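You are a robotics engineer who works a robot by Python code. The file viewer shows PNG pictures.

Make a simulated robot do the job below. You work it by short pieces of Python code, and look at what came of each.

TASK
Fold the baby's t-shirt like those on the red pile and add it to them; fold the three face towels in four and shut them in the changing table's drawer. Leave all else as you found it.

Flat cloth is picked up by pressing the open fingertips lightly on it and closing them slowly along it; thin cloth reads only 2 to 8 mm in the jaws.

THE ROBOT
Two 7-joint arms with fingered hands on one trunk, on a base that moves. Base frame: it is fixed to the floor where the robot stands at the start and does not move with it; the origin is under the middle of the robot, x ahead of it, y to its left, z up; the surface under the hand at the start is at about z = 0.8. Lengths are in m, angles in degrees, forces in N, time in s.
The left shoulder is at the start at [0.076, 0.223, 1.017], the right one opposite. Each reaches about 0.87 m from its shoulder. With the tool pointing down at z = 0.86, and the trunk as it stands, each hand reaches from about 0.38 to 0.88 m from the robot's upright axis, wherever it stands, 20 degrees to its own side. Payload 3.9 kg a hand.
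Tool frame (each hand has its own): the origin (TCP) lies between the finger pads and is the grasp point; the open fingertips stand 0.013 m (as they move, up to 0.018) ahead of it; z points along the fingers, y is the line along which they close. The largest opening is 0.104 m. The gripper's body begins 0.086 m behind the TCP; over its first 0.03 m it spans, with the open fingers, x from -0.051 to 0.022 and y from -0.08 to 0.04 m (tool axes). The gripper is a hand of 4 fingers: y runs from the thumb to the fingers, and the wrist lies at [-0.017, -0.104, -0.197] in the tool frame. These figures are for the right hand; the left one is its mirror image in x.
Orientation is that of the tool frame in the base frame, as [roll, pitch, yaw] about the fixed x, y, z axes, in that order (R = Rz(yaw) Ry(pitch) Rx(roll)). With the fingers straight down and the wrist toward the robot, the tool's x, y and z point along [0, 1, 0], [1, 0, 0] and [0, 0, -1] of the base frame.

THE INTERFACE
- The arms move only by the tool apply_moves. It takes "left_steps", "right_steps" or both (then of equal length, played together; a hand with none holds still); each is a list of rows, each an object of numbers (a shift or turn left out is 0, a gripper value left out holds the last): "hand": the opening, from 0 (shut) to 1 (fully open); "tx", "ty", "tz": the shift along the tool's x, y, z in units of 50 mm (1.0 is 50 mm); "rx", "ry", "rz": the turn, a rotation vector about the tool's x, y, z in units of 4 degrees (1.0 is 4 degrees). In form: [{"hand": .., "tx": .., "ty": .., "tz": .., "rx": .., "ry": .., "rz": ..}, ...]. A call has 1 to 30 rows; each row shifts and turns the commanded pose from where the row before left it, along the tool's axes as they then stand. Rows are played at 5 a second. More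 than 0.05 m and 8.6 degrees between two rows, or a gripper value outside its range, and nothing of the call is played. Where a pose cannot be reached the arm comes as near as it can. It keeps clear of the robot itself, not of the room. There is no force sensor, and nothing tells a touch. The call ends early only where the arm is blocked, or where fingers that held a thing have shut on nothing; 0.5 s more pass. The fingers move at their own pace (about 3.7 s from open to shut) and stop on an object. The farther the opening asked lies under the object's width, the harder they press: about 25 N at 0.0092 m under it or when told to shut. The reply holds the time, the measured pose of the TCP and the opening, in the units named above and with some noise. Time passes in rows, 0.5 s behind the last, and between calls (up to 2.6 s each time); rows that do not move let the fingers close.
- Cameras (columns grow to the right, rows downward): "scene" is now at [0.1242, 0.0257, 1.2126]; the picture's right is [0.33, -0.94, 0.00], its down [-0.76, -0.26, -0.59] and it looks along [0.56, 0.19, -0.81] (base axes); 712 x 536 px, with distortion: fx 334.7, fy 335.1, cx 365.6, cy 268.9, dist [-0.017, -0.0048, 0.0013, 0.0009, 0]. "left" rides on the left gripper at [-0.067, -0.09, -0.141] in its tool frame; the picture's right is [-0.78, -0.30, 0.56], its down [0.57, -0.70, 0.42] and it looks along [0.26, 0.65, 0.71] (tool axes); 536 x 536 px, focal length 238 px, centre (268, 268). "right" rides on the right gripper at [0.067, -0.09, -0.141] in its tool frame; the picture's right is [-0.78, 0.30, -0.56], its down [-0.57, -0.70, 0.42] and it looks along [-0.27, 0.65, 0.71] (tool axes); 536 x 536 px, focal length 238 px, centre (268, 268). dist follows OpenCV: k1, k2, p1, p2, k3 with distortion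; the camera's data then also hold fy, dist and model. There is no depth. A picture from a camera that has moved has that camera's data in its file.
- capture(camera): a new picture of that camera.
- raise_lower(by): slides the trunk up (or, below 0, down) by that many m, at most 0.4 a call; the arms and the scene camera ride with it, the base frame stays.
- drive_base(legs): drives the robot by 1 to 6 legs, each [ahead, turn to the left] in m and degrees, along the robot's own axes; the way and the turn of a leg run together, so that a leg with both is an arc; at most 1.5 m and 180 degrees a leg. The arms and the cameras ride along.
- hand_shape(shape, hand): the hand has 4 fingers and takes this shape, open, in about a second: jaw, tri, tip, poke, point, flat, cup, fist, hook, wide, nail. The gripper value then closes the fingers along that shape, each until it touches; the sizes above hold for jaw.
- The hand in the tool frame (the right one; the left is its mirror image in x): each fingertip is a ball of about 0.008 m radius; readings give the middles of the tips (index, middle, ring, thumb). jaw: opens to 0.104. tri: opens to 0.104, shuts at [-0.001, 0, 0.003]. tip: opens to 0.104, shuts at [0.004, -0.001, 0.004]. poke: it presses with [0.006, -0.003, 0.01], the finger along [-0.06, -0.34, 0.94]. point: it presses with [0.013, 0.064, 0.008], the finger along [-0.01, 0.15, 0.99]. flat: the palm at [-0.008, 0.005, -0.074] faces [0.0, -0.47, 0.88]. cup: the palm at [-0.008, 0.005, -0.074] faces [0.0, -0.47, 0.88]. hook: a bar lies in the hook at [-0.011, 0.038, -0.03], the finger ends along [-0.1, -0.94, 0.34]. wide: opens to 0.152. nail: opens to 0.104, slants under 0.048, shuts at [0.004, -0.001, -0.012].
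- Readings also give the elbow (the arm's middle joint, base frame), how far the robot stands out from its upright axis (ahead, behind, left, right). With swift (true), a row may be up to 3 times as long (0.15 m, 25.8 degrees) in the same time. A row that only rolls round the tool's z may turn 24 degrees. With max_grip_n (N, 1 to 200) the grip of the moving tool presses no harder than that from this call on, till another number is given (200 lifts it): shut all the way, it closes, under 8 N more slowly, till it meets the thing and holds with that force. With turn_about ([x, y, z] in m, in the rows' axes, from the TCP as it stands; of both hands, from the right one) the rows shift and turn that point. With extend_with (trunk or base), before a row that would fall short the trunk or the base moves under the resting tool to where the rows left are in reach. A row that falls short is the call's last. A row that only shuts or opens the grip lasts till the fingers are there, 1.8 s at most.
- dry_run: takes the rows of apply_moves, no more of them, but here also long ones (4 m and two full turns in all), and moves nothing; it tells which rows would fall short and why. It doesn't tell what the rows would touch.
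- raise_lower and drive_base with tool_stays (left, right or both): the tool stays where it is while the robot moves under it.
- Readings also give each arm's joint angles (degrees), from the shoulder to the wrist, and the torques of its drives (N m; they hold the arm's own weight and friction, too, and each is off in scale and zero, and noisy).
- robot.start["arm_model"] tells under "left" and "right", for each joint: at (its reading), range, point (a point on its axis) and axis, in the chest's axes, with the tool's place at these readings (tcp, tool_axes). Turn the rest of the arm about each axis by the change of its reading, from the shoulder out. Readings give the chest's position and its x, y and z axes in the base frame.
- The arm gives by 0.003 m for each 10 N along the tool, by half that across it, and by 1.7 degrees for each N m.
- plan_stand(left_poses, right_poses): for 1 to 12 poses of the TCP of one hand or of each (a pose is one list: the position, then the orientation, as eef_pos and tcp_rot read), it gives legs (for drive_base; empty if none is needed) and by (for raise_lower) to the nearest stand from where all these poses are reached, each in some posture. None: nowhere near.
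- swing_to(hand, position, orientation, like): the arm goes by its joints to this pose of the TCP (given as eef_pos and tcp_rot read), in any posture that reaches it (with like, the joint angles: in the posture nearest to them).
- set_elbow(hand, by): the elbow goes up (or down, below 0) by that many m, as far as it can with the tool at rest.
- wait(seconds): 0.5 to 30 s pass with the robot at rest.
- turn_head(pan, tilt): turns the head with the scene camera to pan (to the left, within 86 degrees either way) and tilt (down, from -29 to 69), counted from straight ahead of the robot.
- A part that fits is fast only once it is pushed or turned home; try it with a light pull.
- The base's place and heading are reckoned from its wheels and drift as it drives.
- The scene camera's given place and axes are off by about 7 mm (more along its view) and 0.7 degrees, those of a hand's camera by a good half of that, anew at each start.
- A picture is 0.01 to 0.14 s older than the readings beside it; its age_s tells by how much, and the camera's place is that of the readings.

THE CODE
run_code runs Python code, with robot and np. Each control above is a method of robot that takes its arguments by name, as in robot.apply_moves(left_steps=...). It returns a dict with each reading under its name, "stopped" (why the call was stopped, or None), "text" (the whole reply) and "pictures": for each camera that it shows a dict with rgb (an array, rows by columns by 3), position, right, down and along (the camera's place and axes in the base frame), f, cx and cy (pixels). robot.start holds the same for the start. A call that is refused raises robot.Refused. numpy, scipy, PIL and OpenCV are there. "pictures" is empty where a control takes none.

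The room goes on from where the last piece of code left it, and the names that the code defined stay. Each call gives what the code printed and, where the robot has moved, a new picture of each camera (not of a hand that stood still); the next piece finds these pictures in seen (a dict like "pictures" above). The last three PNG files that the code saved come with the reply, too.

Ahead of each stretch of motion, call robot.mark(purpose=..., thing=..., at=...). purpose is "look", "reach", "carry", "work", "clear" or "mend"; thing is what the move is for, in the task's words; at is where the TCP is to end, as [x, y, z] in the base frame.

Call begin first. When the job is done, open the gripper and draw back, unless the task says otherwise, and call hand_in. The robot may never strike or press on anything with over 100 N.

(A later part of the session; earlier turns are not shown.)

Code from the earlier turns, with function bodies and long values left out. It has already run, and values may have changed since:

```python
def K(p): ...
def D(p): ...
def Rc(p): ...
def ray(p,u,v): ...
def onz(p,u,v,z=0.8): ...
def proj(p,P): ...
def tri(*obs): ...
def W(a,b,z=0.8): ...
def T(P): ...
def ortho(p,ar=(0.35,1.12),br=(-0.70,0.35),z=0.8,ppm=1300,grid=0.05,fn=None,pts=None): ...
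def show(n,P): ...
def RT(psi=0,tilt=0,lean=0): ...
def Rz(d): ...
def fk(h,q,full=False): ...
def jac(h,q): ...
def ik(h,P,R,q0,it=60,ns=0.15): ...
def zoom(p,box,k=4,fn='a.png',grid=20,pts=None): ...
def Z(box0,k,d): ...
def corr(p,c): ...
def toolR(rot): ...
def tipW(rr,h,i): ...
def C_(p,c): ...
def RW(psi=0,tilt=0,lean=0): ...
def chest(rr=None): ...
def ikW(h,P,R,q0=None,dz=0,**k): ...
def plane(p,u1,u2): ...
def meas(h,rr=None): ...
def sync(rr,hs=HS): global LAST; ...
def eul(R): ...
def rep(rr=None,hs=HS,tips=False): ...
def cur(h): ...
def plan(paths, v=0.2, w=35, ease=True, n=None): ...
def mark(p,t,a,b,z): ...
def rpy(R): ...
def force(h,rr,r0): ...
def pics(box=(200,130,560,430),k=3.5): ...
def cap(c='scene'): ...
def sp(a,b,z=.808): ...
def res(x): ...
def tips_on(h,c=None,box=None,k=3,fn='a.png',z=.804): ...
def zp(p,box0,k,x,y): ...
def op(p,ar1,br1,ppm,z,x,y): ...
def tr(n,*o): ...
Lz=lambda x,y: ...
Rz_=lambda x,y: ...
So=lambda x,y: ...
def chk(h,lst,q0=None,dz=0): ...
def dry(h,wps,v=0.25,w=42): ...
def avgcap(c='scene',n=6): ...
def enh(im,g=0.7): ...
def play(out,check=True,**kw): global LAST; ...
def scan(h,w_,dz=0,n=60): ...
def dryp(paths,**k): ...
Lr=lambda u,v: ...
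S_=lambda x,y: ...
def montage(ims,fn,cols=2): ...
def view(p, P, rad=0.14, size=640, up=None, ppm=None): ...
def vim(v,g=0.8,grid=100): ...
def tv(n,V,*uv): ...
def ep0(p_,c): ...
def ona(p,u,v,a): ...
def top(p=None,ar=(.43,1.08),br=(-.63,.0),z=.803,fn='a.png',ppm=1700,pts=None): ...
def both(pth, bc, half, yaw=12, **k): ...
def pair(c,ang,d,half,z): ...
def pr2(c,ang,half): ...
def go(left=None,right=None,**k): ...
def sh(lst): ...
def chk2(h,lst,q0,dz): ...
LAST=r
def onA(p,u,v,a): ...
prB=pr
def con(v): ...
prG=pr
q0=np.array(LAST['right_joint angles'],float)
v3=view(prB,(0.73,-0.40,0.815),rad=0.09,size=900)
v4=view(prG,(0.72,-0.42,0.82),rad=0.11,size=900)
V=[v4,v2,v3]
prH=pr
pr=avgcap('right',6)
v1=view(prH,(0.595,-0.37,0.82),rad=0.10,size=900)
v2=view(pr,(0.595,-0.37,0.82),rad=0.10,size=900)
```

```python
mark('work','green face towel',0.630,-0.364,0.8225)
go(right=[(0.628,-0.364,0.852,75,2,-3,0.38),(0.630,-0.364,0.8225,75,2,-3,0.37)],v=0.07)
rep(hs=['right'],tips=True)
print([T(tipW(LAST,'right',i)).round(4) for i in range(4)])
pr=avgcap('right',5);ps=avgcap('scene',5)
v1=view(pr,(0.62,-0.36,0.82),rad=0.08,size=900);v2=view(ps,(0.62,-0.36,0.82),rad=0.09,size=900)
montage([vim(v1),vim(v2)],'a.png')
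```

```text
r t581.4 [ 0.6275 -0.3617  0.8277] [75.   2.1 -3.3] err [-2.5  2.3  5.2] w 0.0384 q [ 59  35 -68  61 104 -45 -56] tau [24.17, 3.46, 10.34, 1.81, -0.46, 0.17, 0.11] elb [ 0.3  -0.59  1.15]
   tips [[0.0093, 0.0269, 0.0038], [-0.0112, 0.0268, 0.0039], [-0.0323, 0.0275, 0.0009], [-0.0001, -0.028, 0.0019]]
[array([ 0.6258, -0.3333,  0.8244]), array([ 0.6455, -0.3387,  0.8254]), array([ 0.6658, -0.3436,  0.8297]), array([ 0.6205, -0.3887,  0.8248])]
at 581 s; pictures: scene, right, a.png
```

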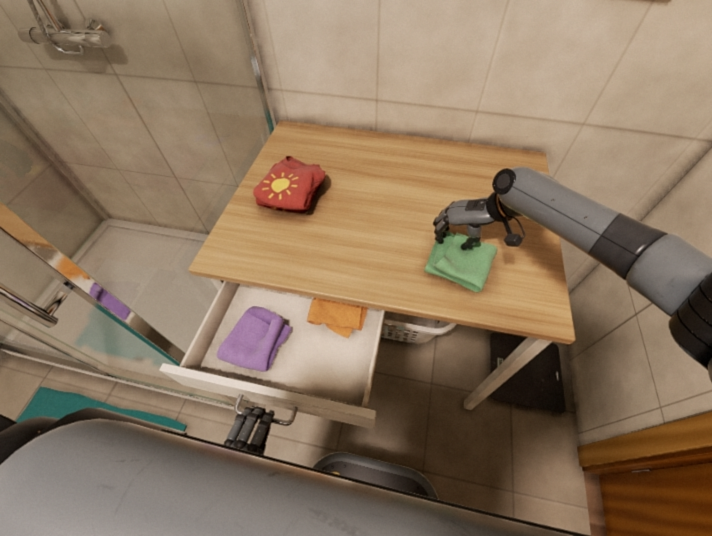

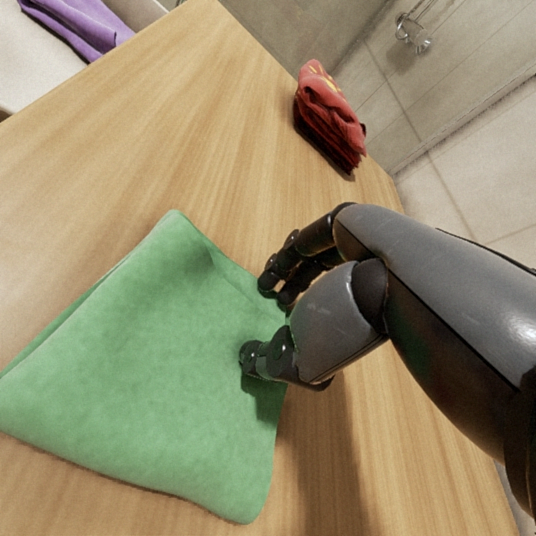

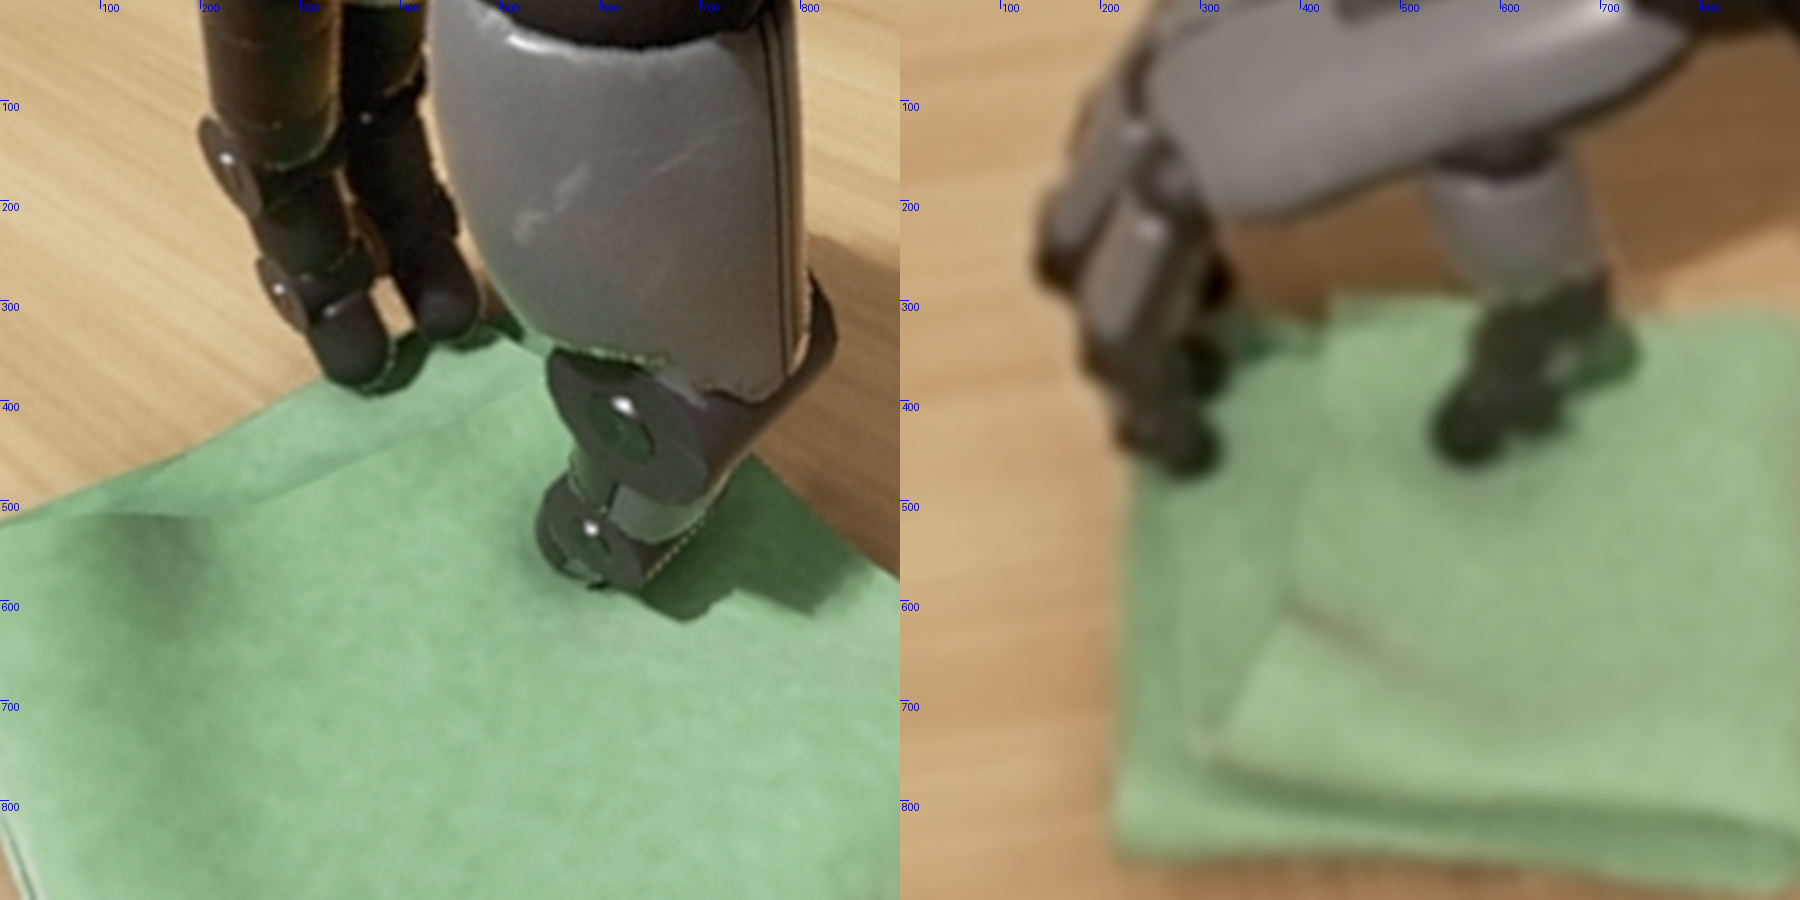

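```python
go(right=[(0.6295,-0.366,0.8222,75,0,-3,0.31),(0.627,-0.376,0.8222,75,0,-3,0.0)],n=8,ease=False,max_grip_n=20)
rep(hs=['right'],tips=True)
pr=avgcap('right',4);ps=avgcap('scene',4)
v1=view(pr,(0.62,-0.37,0.82),rad=0.08,size=800);v2=view(ps,(0.62,-0.37,0.82),rad=0.09,size=800)
montage([vim(v1),vim(v2)],'a.png')
```

```text
r t583.5 [ 0.6243 -0.3729  0.8272] [75.1  0.1 -3.2] err [-2.7  3.1  5. ] w 0.0111 q [ 60  36 -69  62 102 -46 -55] tau [22.38, 4.68, 9.61, 1.31, -0.68, 0.03, 0.12] elb [ 0.3  -0.6   1.15]
   tips [[0.0077, 0.0139, 0.0038], [-0.0104, 0.0127, 0.0038], [-0.0304, 0.0086, 0.0009], [0.0008, -0.0065, -0.0007]]
at 583 s; pictures: scene, right, a.png
```

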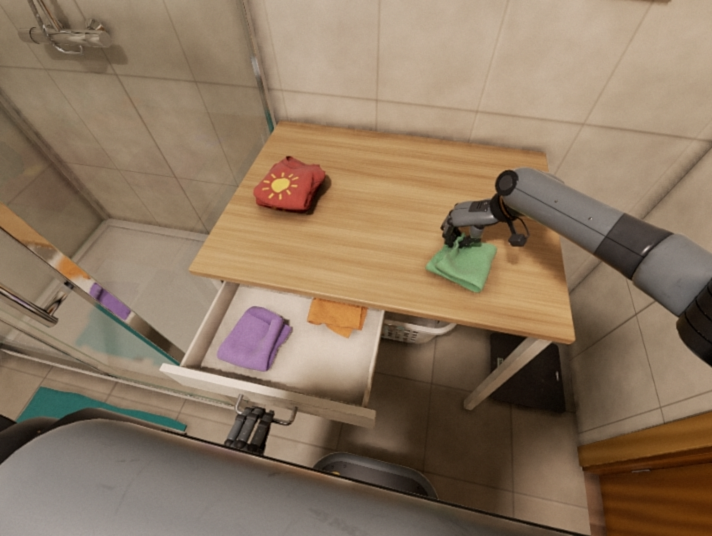

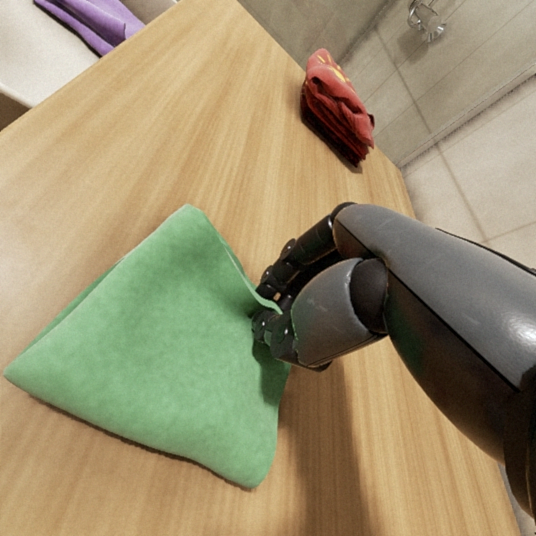

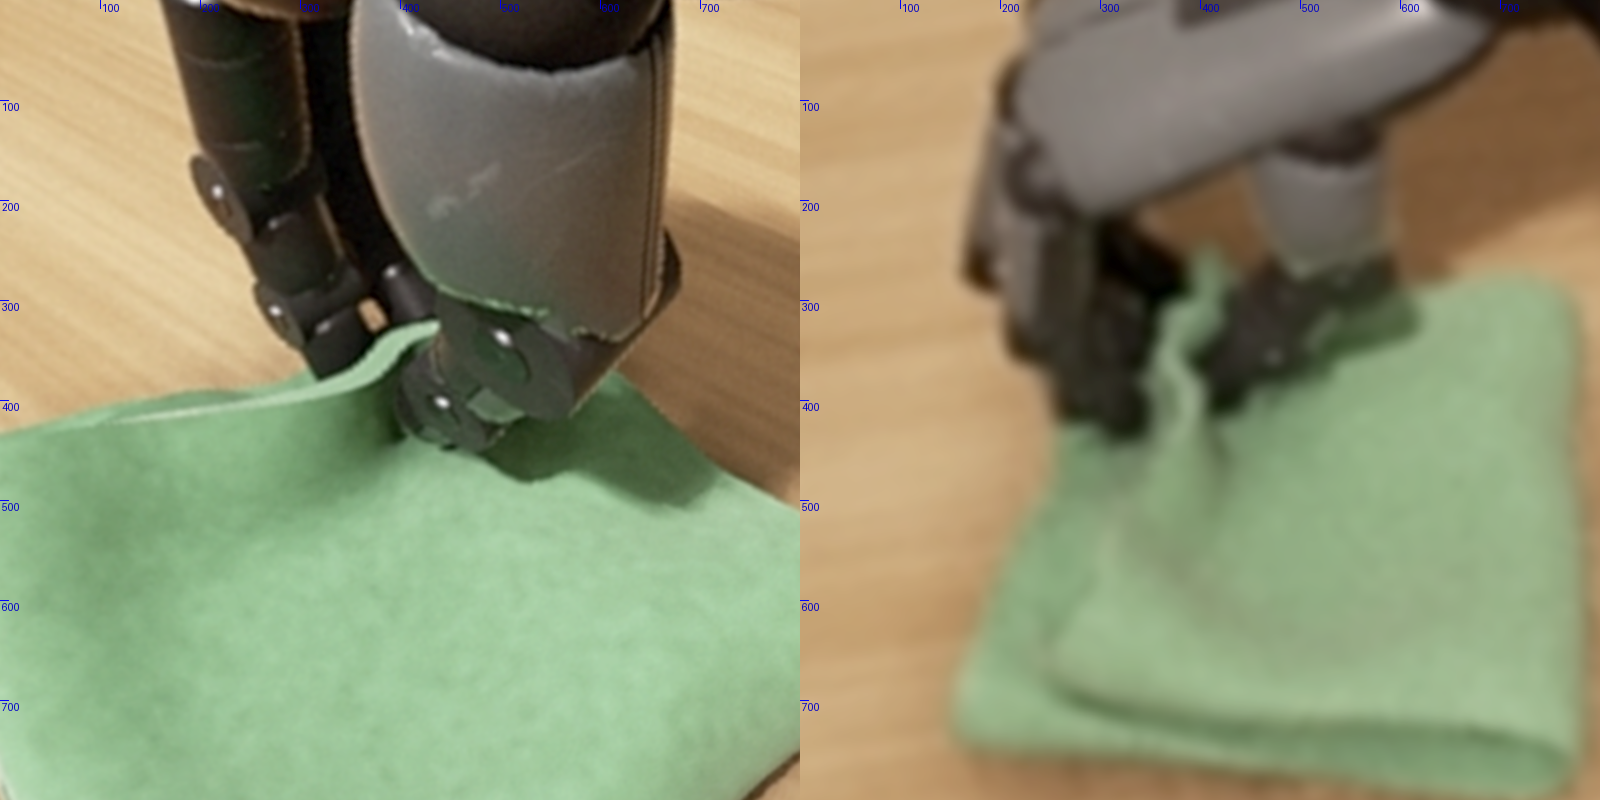

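```python
mark('work','green face towel',0.633,-0.352,0.83)
go(right=[(0.627,-0.376,0.858,75,0,-3,0.0)],v=0.05)
rep(hs=['right'],tips=True)
pr=avgcap('right',4);ps=avgcap('scene',6)
v1=view(pr,(0.61,-0.37,0.83),rad=0.09,size=800);v2=view(ps,(0.61,-0.37,0.83),rad=0.09,size=800)
montage([vim(v1),vim(v2)],'a.png')
top(ps,ar=(.48,.72),br=(-.5,-.26),z=.812,ppm=3200,fn='b.png')
```

```text
r t584.9 [ 0.6243 -0.374   0.8625] [75.1 -0.  -3.2] err [-2.7  2.   4.5] w 0.0078 q [ 62  41 -70  69 103 -47 -50] tau [25.0, 3.87, 13.02, 1.44, -0.38, 0.25, 0.05] elb [ 0.3  -0.61  1.17]
   tips [[0.0084, 0.0133, 0.0039], [-0.0112, 0.0119, 0.0035], [-0.0302, 0.006, 0.0004], [0.0004, -0.0069, 0.0007]]
at 585 s; pictures: scene, right, a.png, b.png
```

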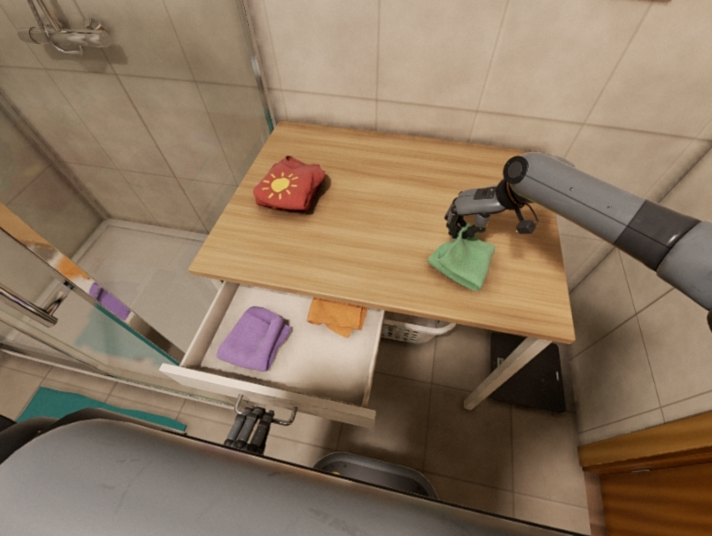

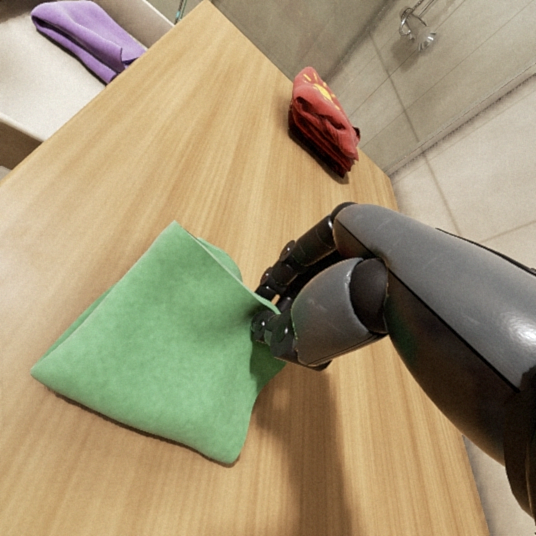

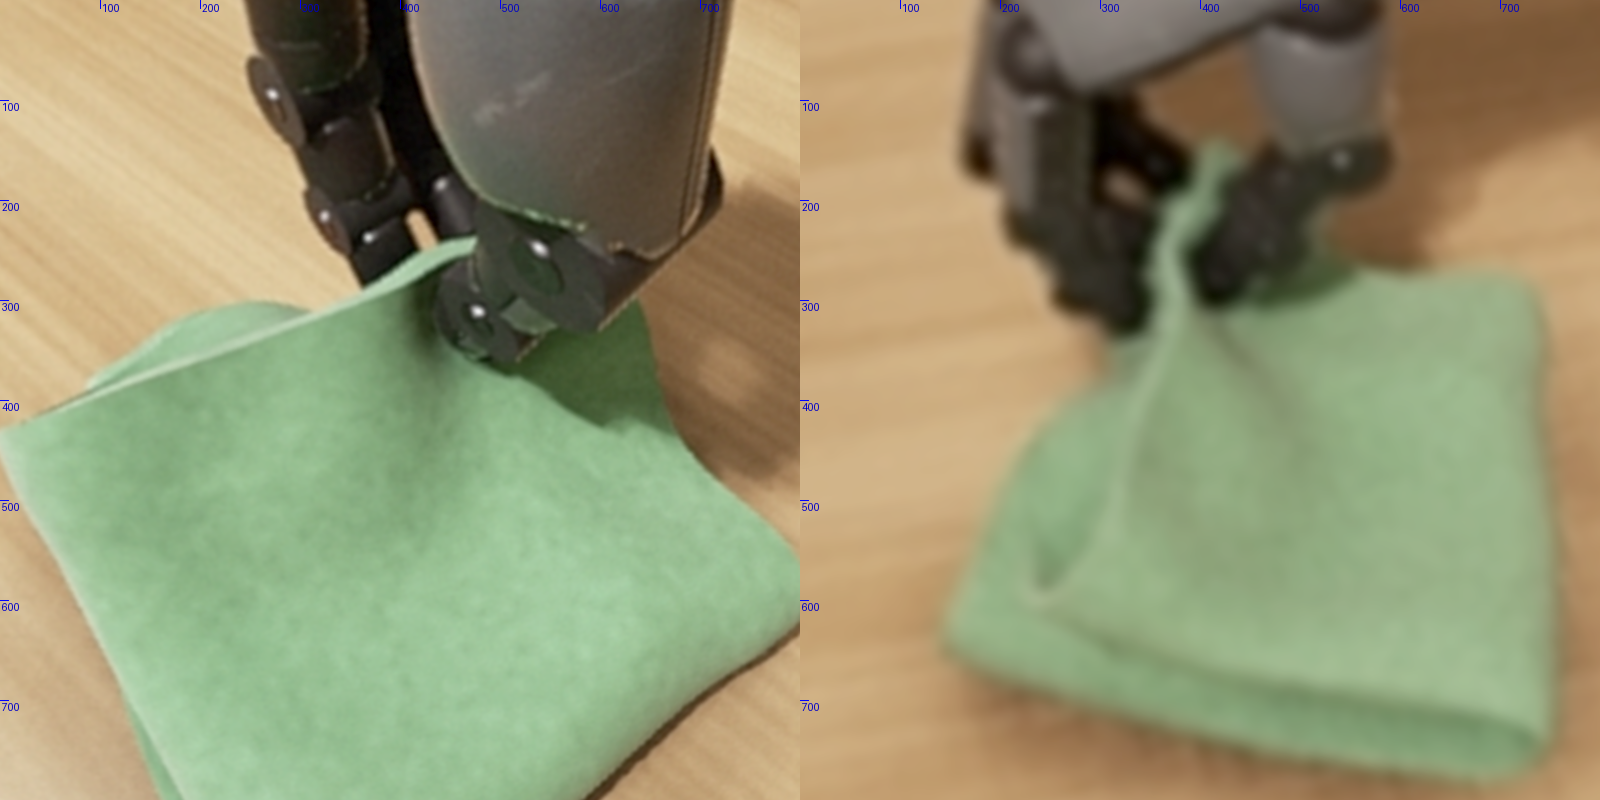

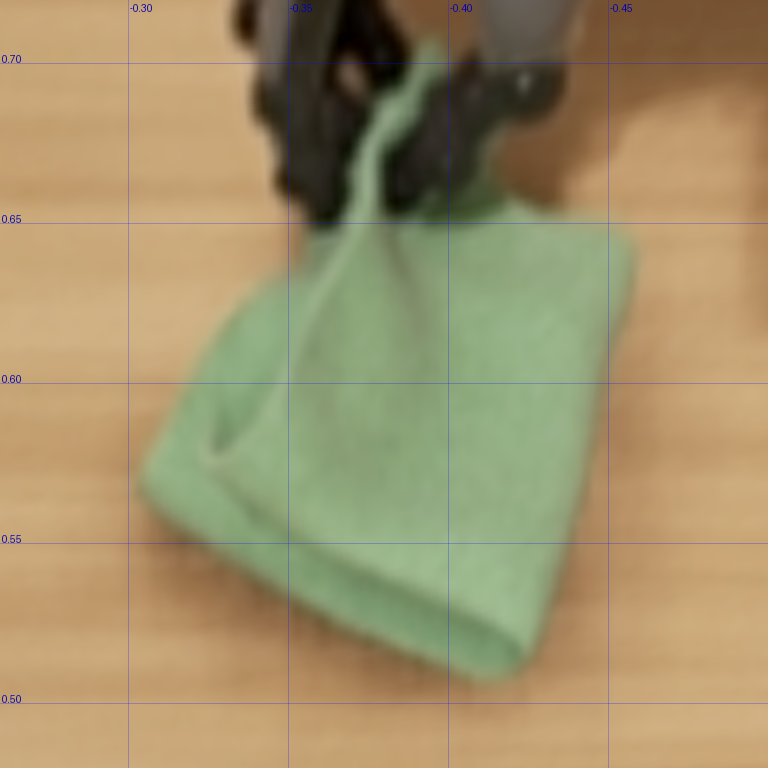

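```python
pr=avgcap('right',10);ps=avgcap('scene',12)
v1=view(pr,(0.59,-0.36,0.83),rad=0.10,size=900);v2=view(ps,(0.60,-0.37,0.83),rad=0.10,size=900)
def con2(v):
    x=v['rgb'].astype(float);g=x[...,1];m=(x[...,1]>x[...,0]+5);lo,hi=np.percentile(g[m],[3,99.8]);y=np.clip((g-lo)/(hi-lo),0,1)*255
    o=np.repeat(y[...,None],3,2);o[~m]=x[~m]*[1,.8,.6];q=dict(v);q['rgb']=o.astype(np.uint8);return q
montage([vim(v1),vim(v2),vim(con2(v1),1),vim(con2(v2),1)],'a.png')
```

```text
at 585 s; pictures: a.png
```

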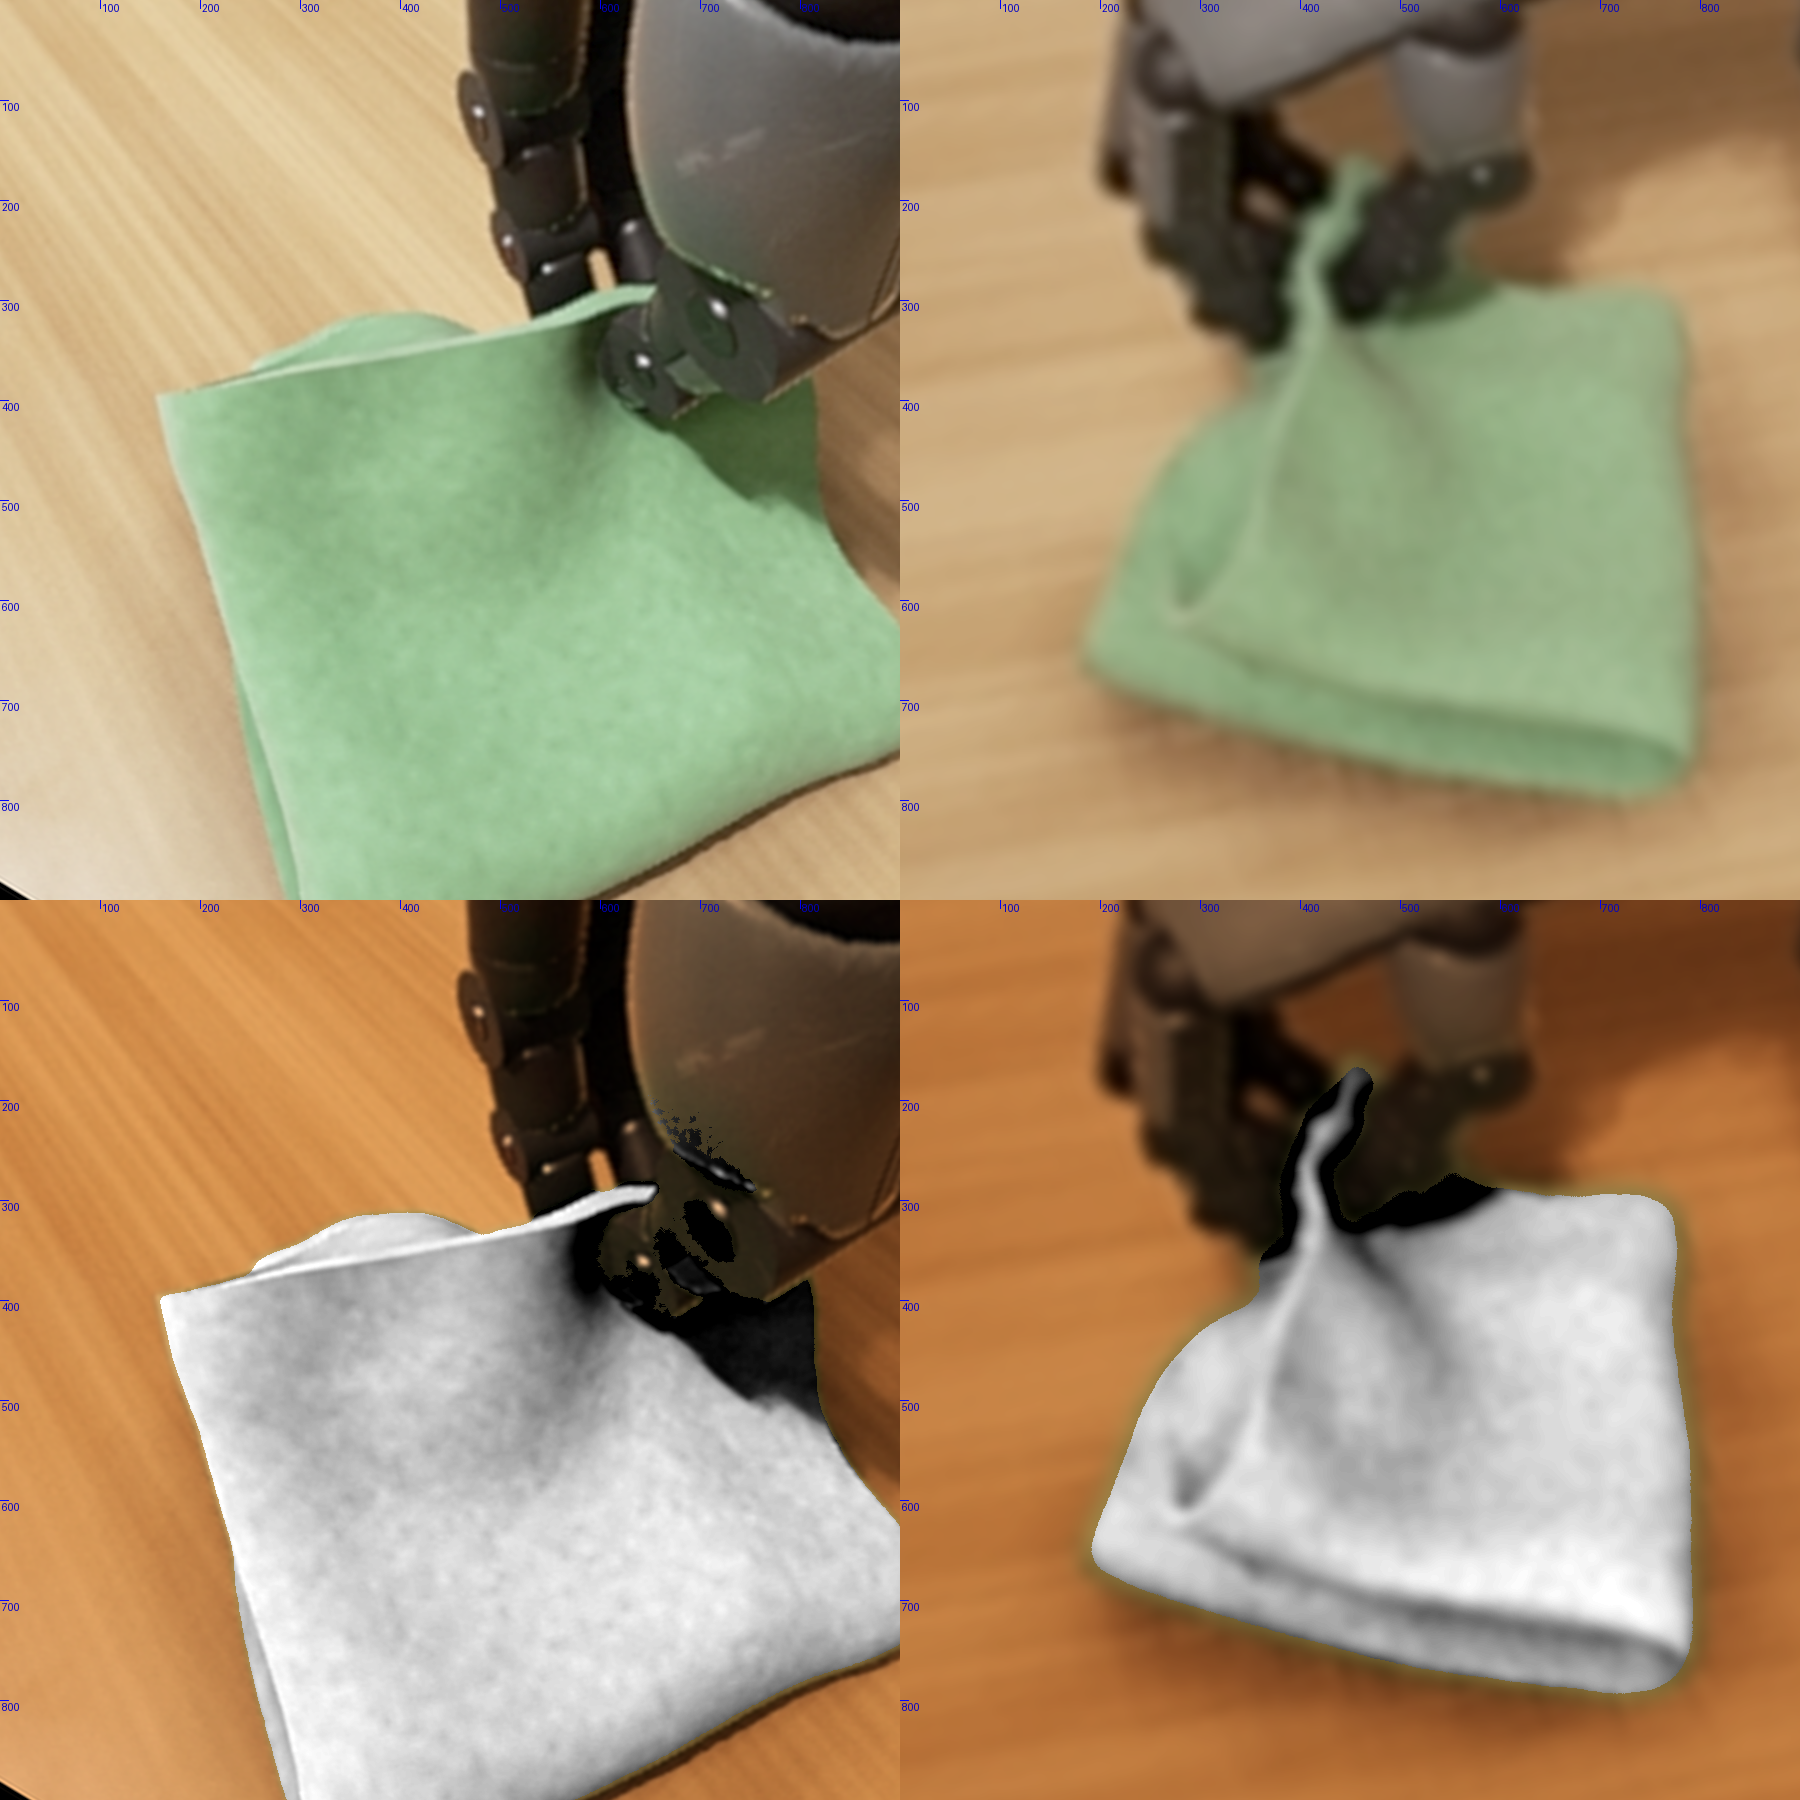

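```python
V=[v1,v2]
tv('top NL',V,(158,397),(282,620));tv('low NL?',V,(255,362),(187,655));tv('hump',V,(370,314),(265,455))
for z in (0.81,0.82,0.83): print(z,T(onz(v2,187,655,z)).round(3),T(onz(v1,255,362,z)).round(3),T(onz(v1,370,314,z)).round(3),T(onz(v2,265,455,z)).round(3),T(onz(v2,350,385,z)).round(3))
top(pr,ar=(.48,.72),br=(-.5,-.26),z=.815,ppm=3200,fn='b.png')
```

```text
top NL [ 0.5439 -0.3231  0.8504] [0.0017 0.0017]
low NL? [ 0.569  -0.3036  0.8155] [0.0014 0.0014]
hump [ 0.5921 -0.3281  0.8464] [0.0014 0.0014]
0.81 [ 0.572 -0.305  0.81 ] [ 0.571 -0.298  0.81 ] [ 0.605 -0.303  0.81 ] [ 0.624 -0.332  0.81 ] [ 0.641 -0.355  0.81 ]
0.82 [ 0.564 -0.304  0.82 ] [ 0.569 -0.306  0.82 ] [ 0.601 -0.31   0.82 ] [ 0.616 -0.331  0.82 ] [ 0.632 -0.354  0.82 ]
0.83 [ 0.557 -0.303  0.83 ] [ 0.567 -0.313  0.83 ] [ 0.597 -0.317  0.83 ] [ 0.608 -0.33   0.83 ] [ 0.624 -0.352  0.83 ]
at 585 s; pictures: b.png
```

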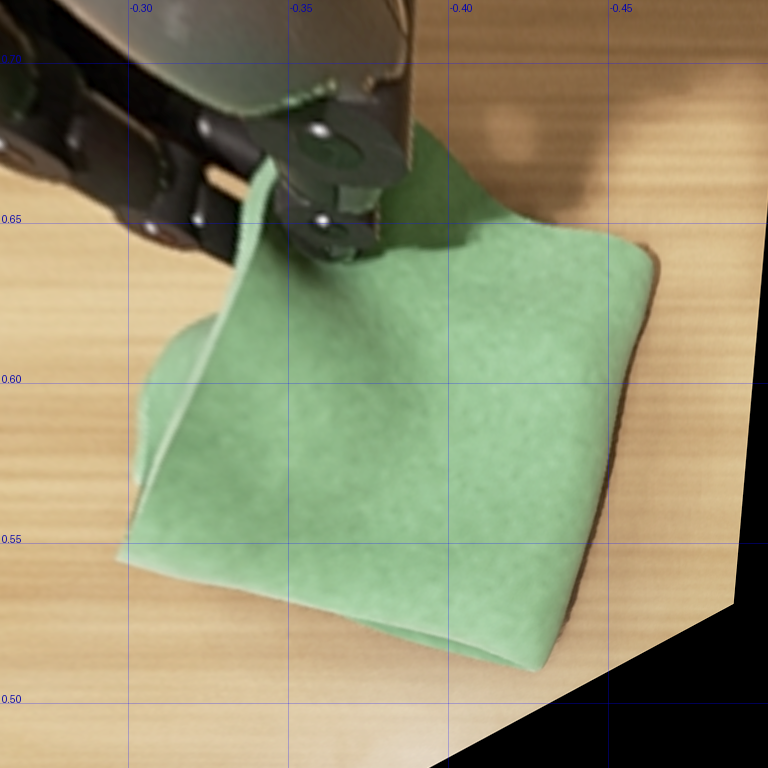

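```python
go(right=[(0.633,-0.366,0.85,73,0,-3,0.0),(0.636,-0.363,0.8245,72,1,-3,0.0)],v=0.04)
pr=avgcap('right',3);ps=avgcap('scene',4)
v1=view(pr,(0.60,-0.37,0.82),rad=0.10,size=800);v2=view(ps,(0.60,-0.37,0.82),rad=0.10,size=800)
go(right=[(0.642,-0.344,0.8245,72,3,-3,0.46)],n=7,ease=False)
rep(hs=['right'],tips=True)
pr=avgcap('right',4);ps=avgcap('scene',6)
v3=view(pr,(0.60,-0.37,0.82),rad=0.10,size=800);v4=view(ps,(0.60,-0.37,0.82),rad=0.10,size=800)
montage([vim(v1),vim(v2),vim(v3),vim(v4)],'a.png')
```

```text
r t588.5 [ 0.6393 -0.3416  0.8292] [72.2  3.1 -3.3] err [-2.7  2.4  4.7] w 0.0537 q [ 60  32 -68  58 102 -43 -53] tau [24.52, 3.38, 10.65, 1.9, -0.4, 0.21, 0.11] elb [ 0.3  -0.58  1.15]
   tips [[0.0099, 0.0317, 0.0039], [-0.011, 0.0312, 0.0038], [-0.0319, 0.0322, 0.0005], [-0.0003, -0.0393, 0.0021]]
at 589 s; pictures: scene, right, a.png
```

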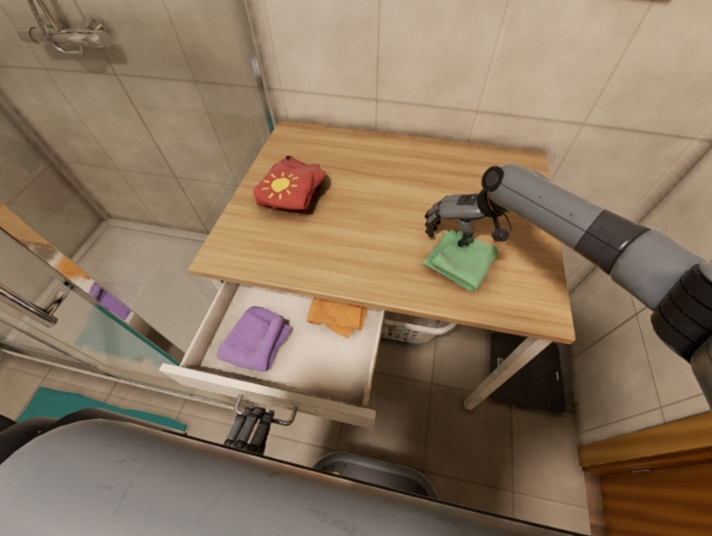

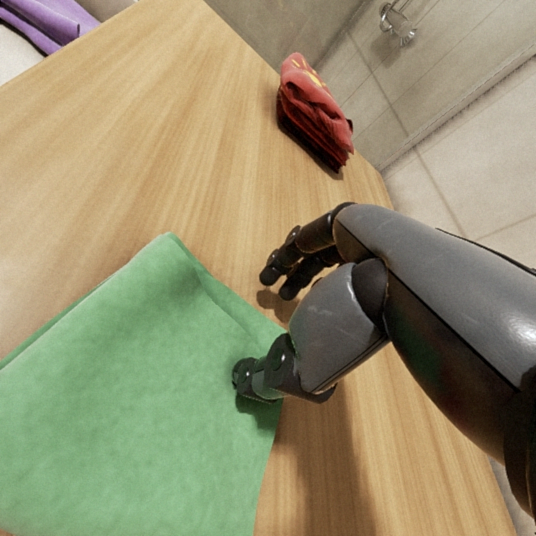

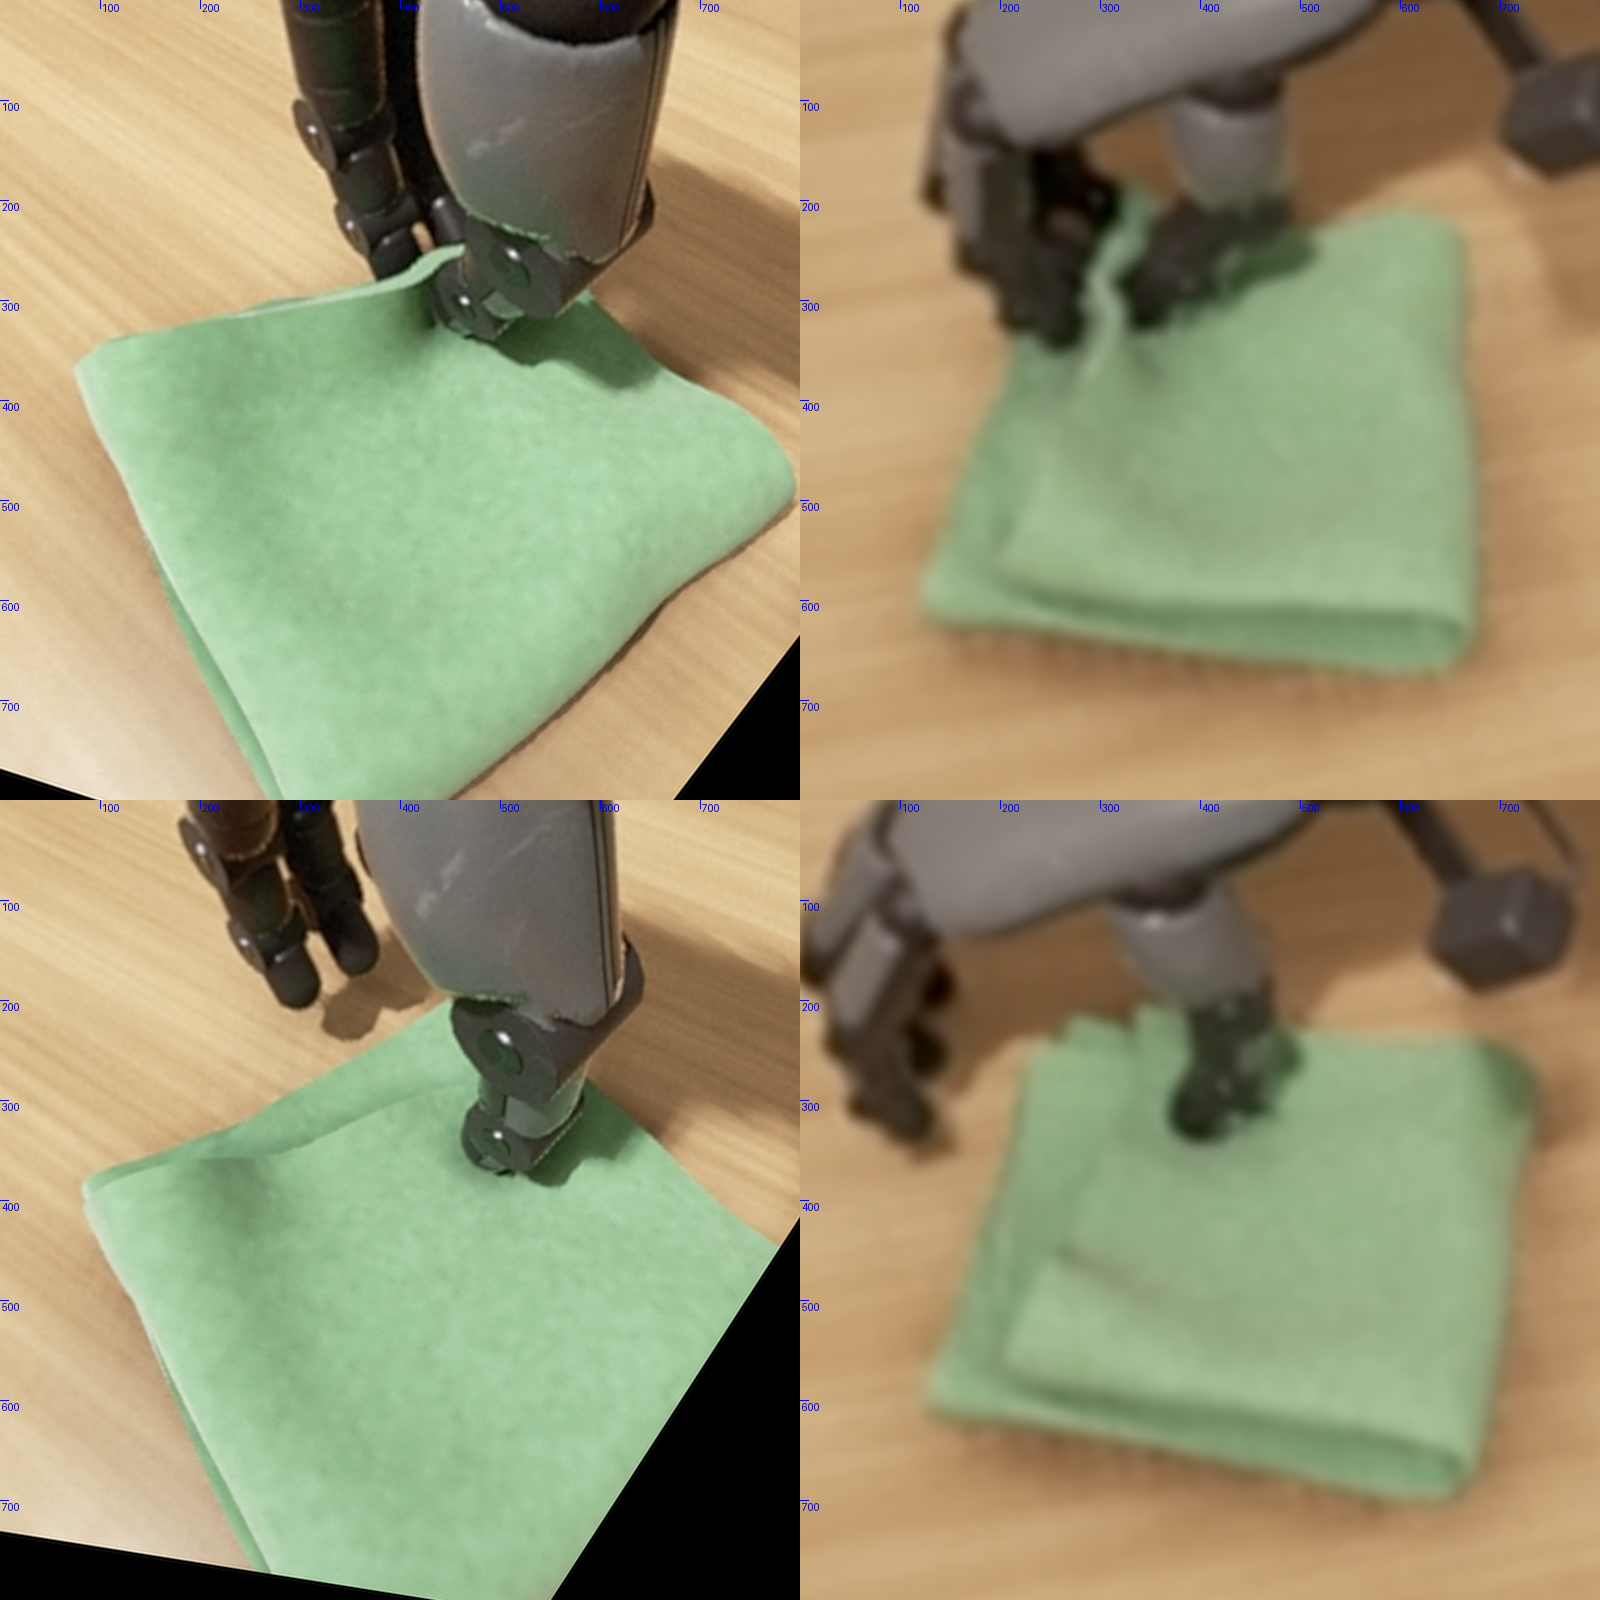

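```python
mark('reach','green face towel',0.58,-0.42,0.87)
go(right=[(0.638,-0.348,0.855,72,4,-3,0.48),(0.61,-0.385,0.878,71,8,-1,0.58),(0.58,-0.42,0.872,70,11,0,0.66)],v=0.12)
rep(hs=['right'])
pr=avgcap('right',6);ps=avgcap('scene',6)
v1=view(pr,(0.585,-0.40,0.82),rad=0.11,size=800);v2=view(ps,(0.585,-0.39,0.82),rad=0.11,size=800)
montage([vim(v1),vim(v2)],'a.png')
montage([enh(ortho(pr,ar=(.48,.72),br=(-.5,-.26),z=.815,ppm=3200),.8),enh(ortho(ps,ar=(.48,.72),br=(-.5,-.26),z=.815,ppm=3200),.8)],'b.png')
```

```text
r t590.4 [ 0.5775 -0.4179  0.8756] [70.2 11.3 -0.1] err [-2.5  2.1  3.6] w 0.0672 q [ 50  56 -62  85 112 -41 -54] tau [21.2, 6.04, 14.35, 2.53, -0.19, 0.31, 0.14] elb [ 0.24 -0.69  1.17]
at 590 s; pictures: scene, right, a.png, b.png
```

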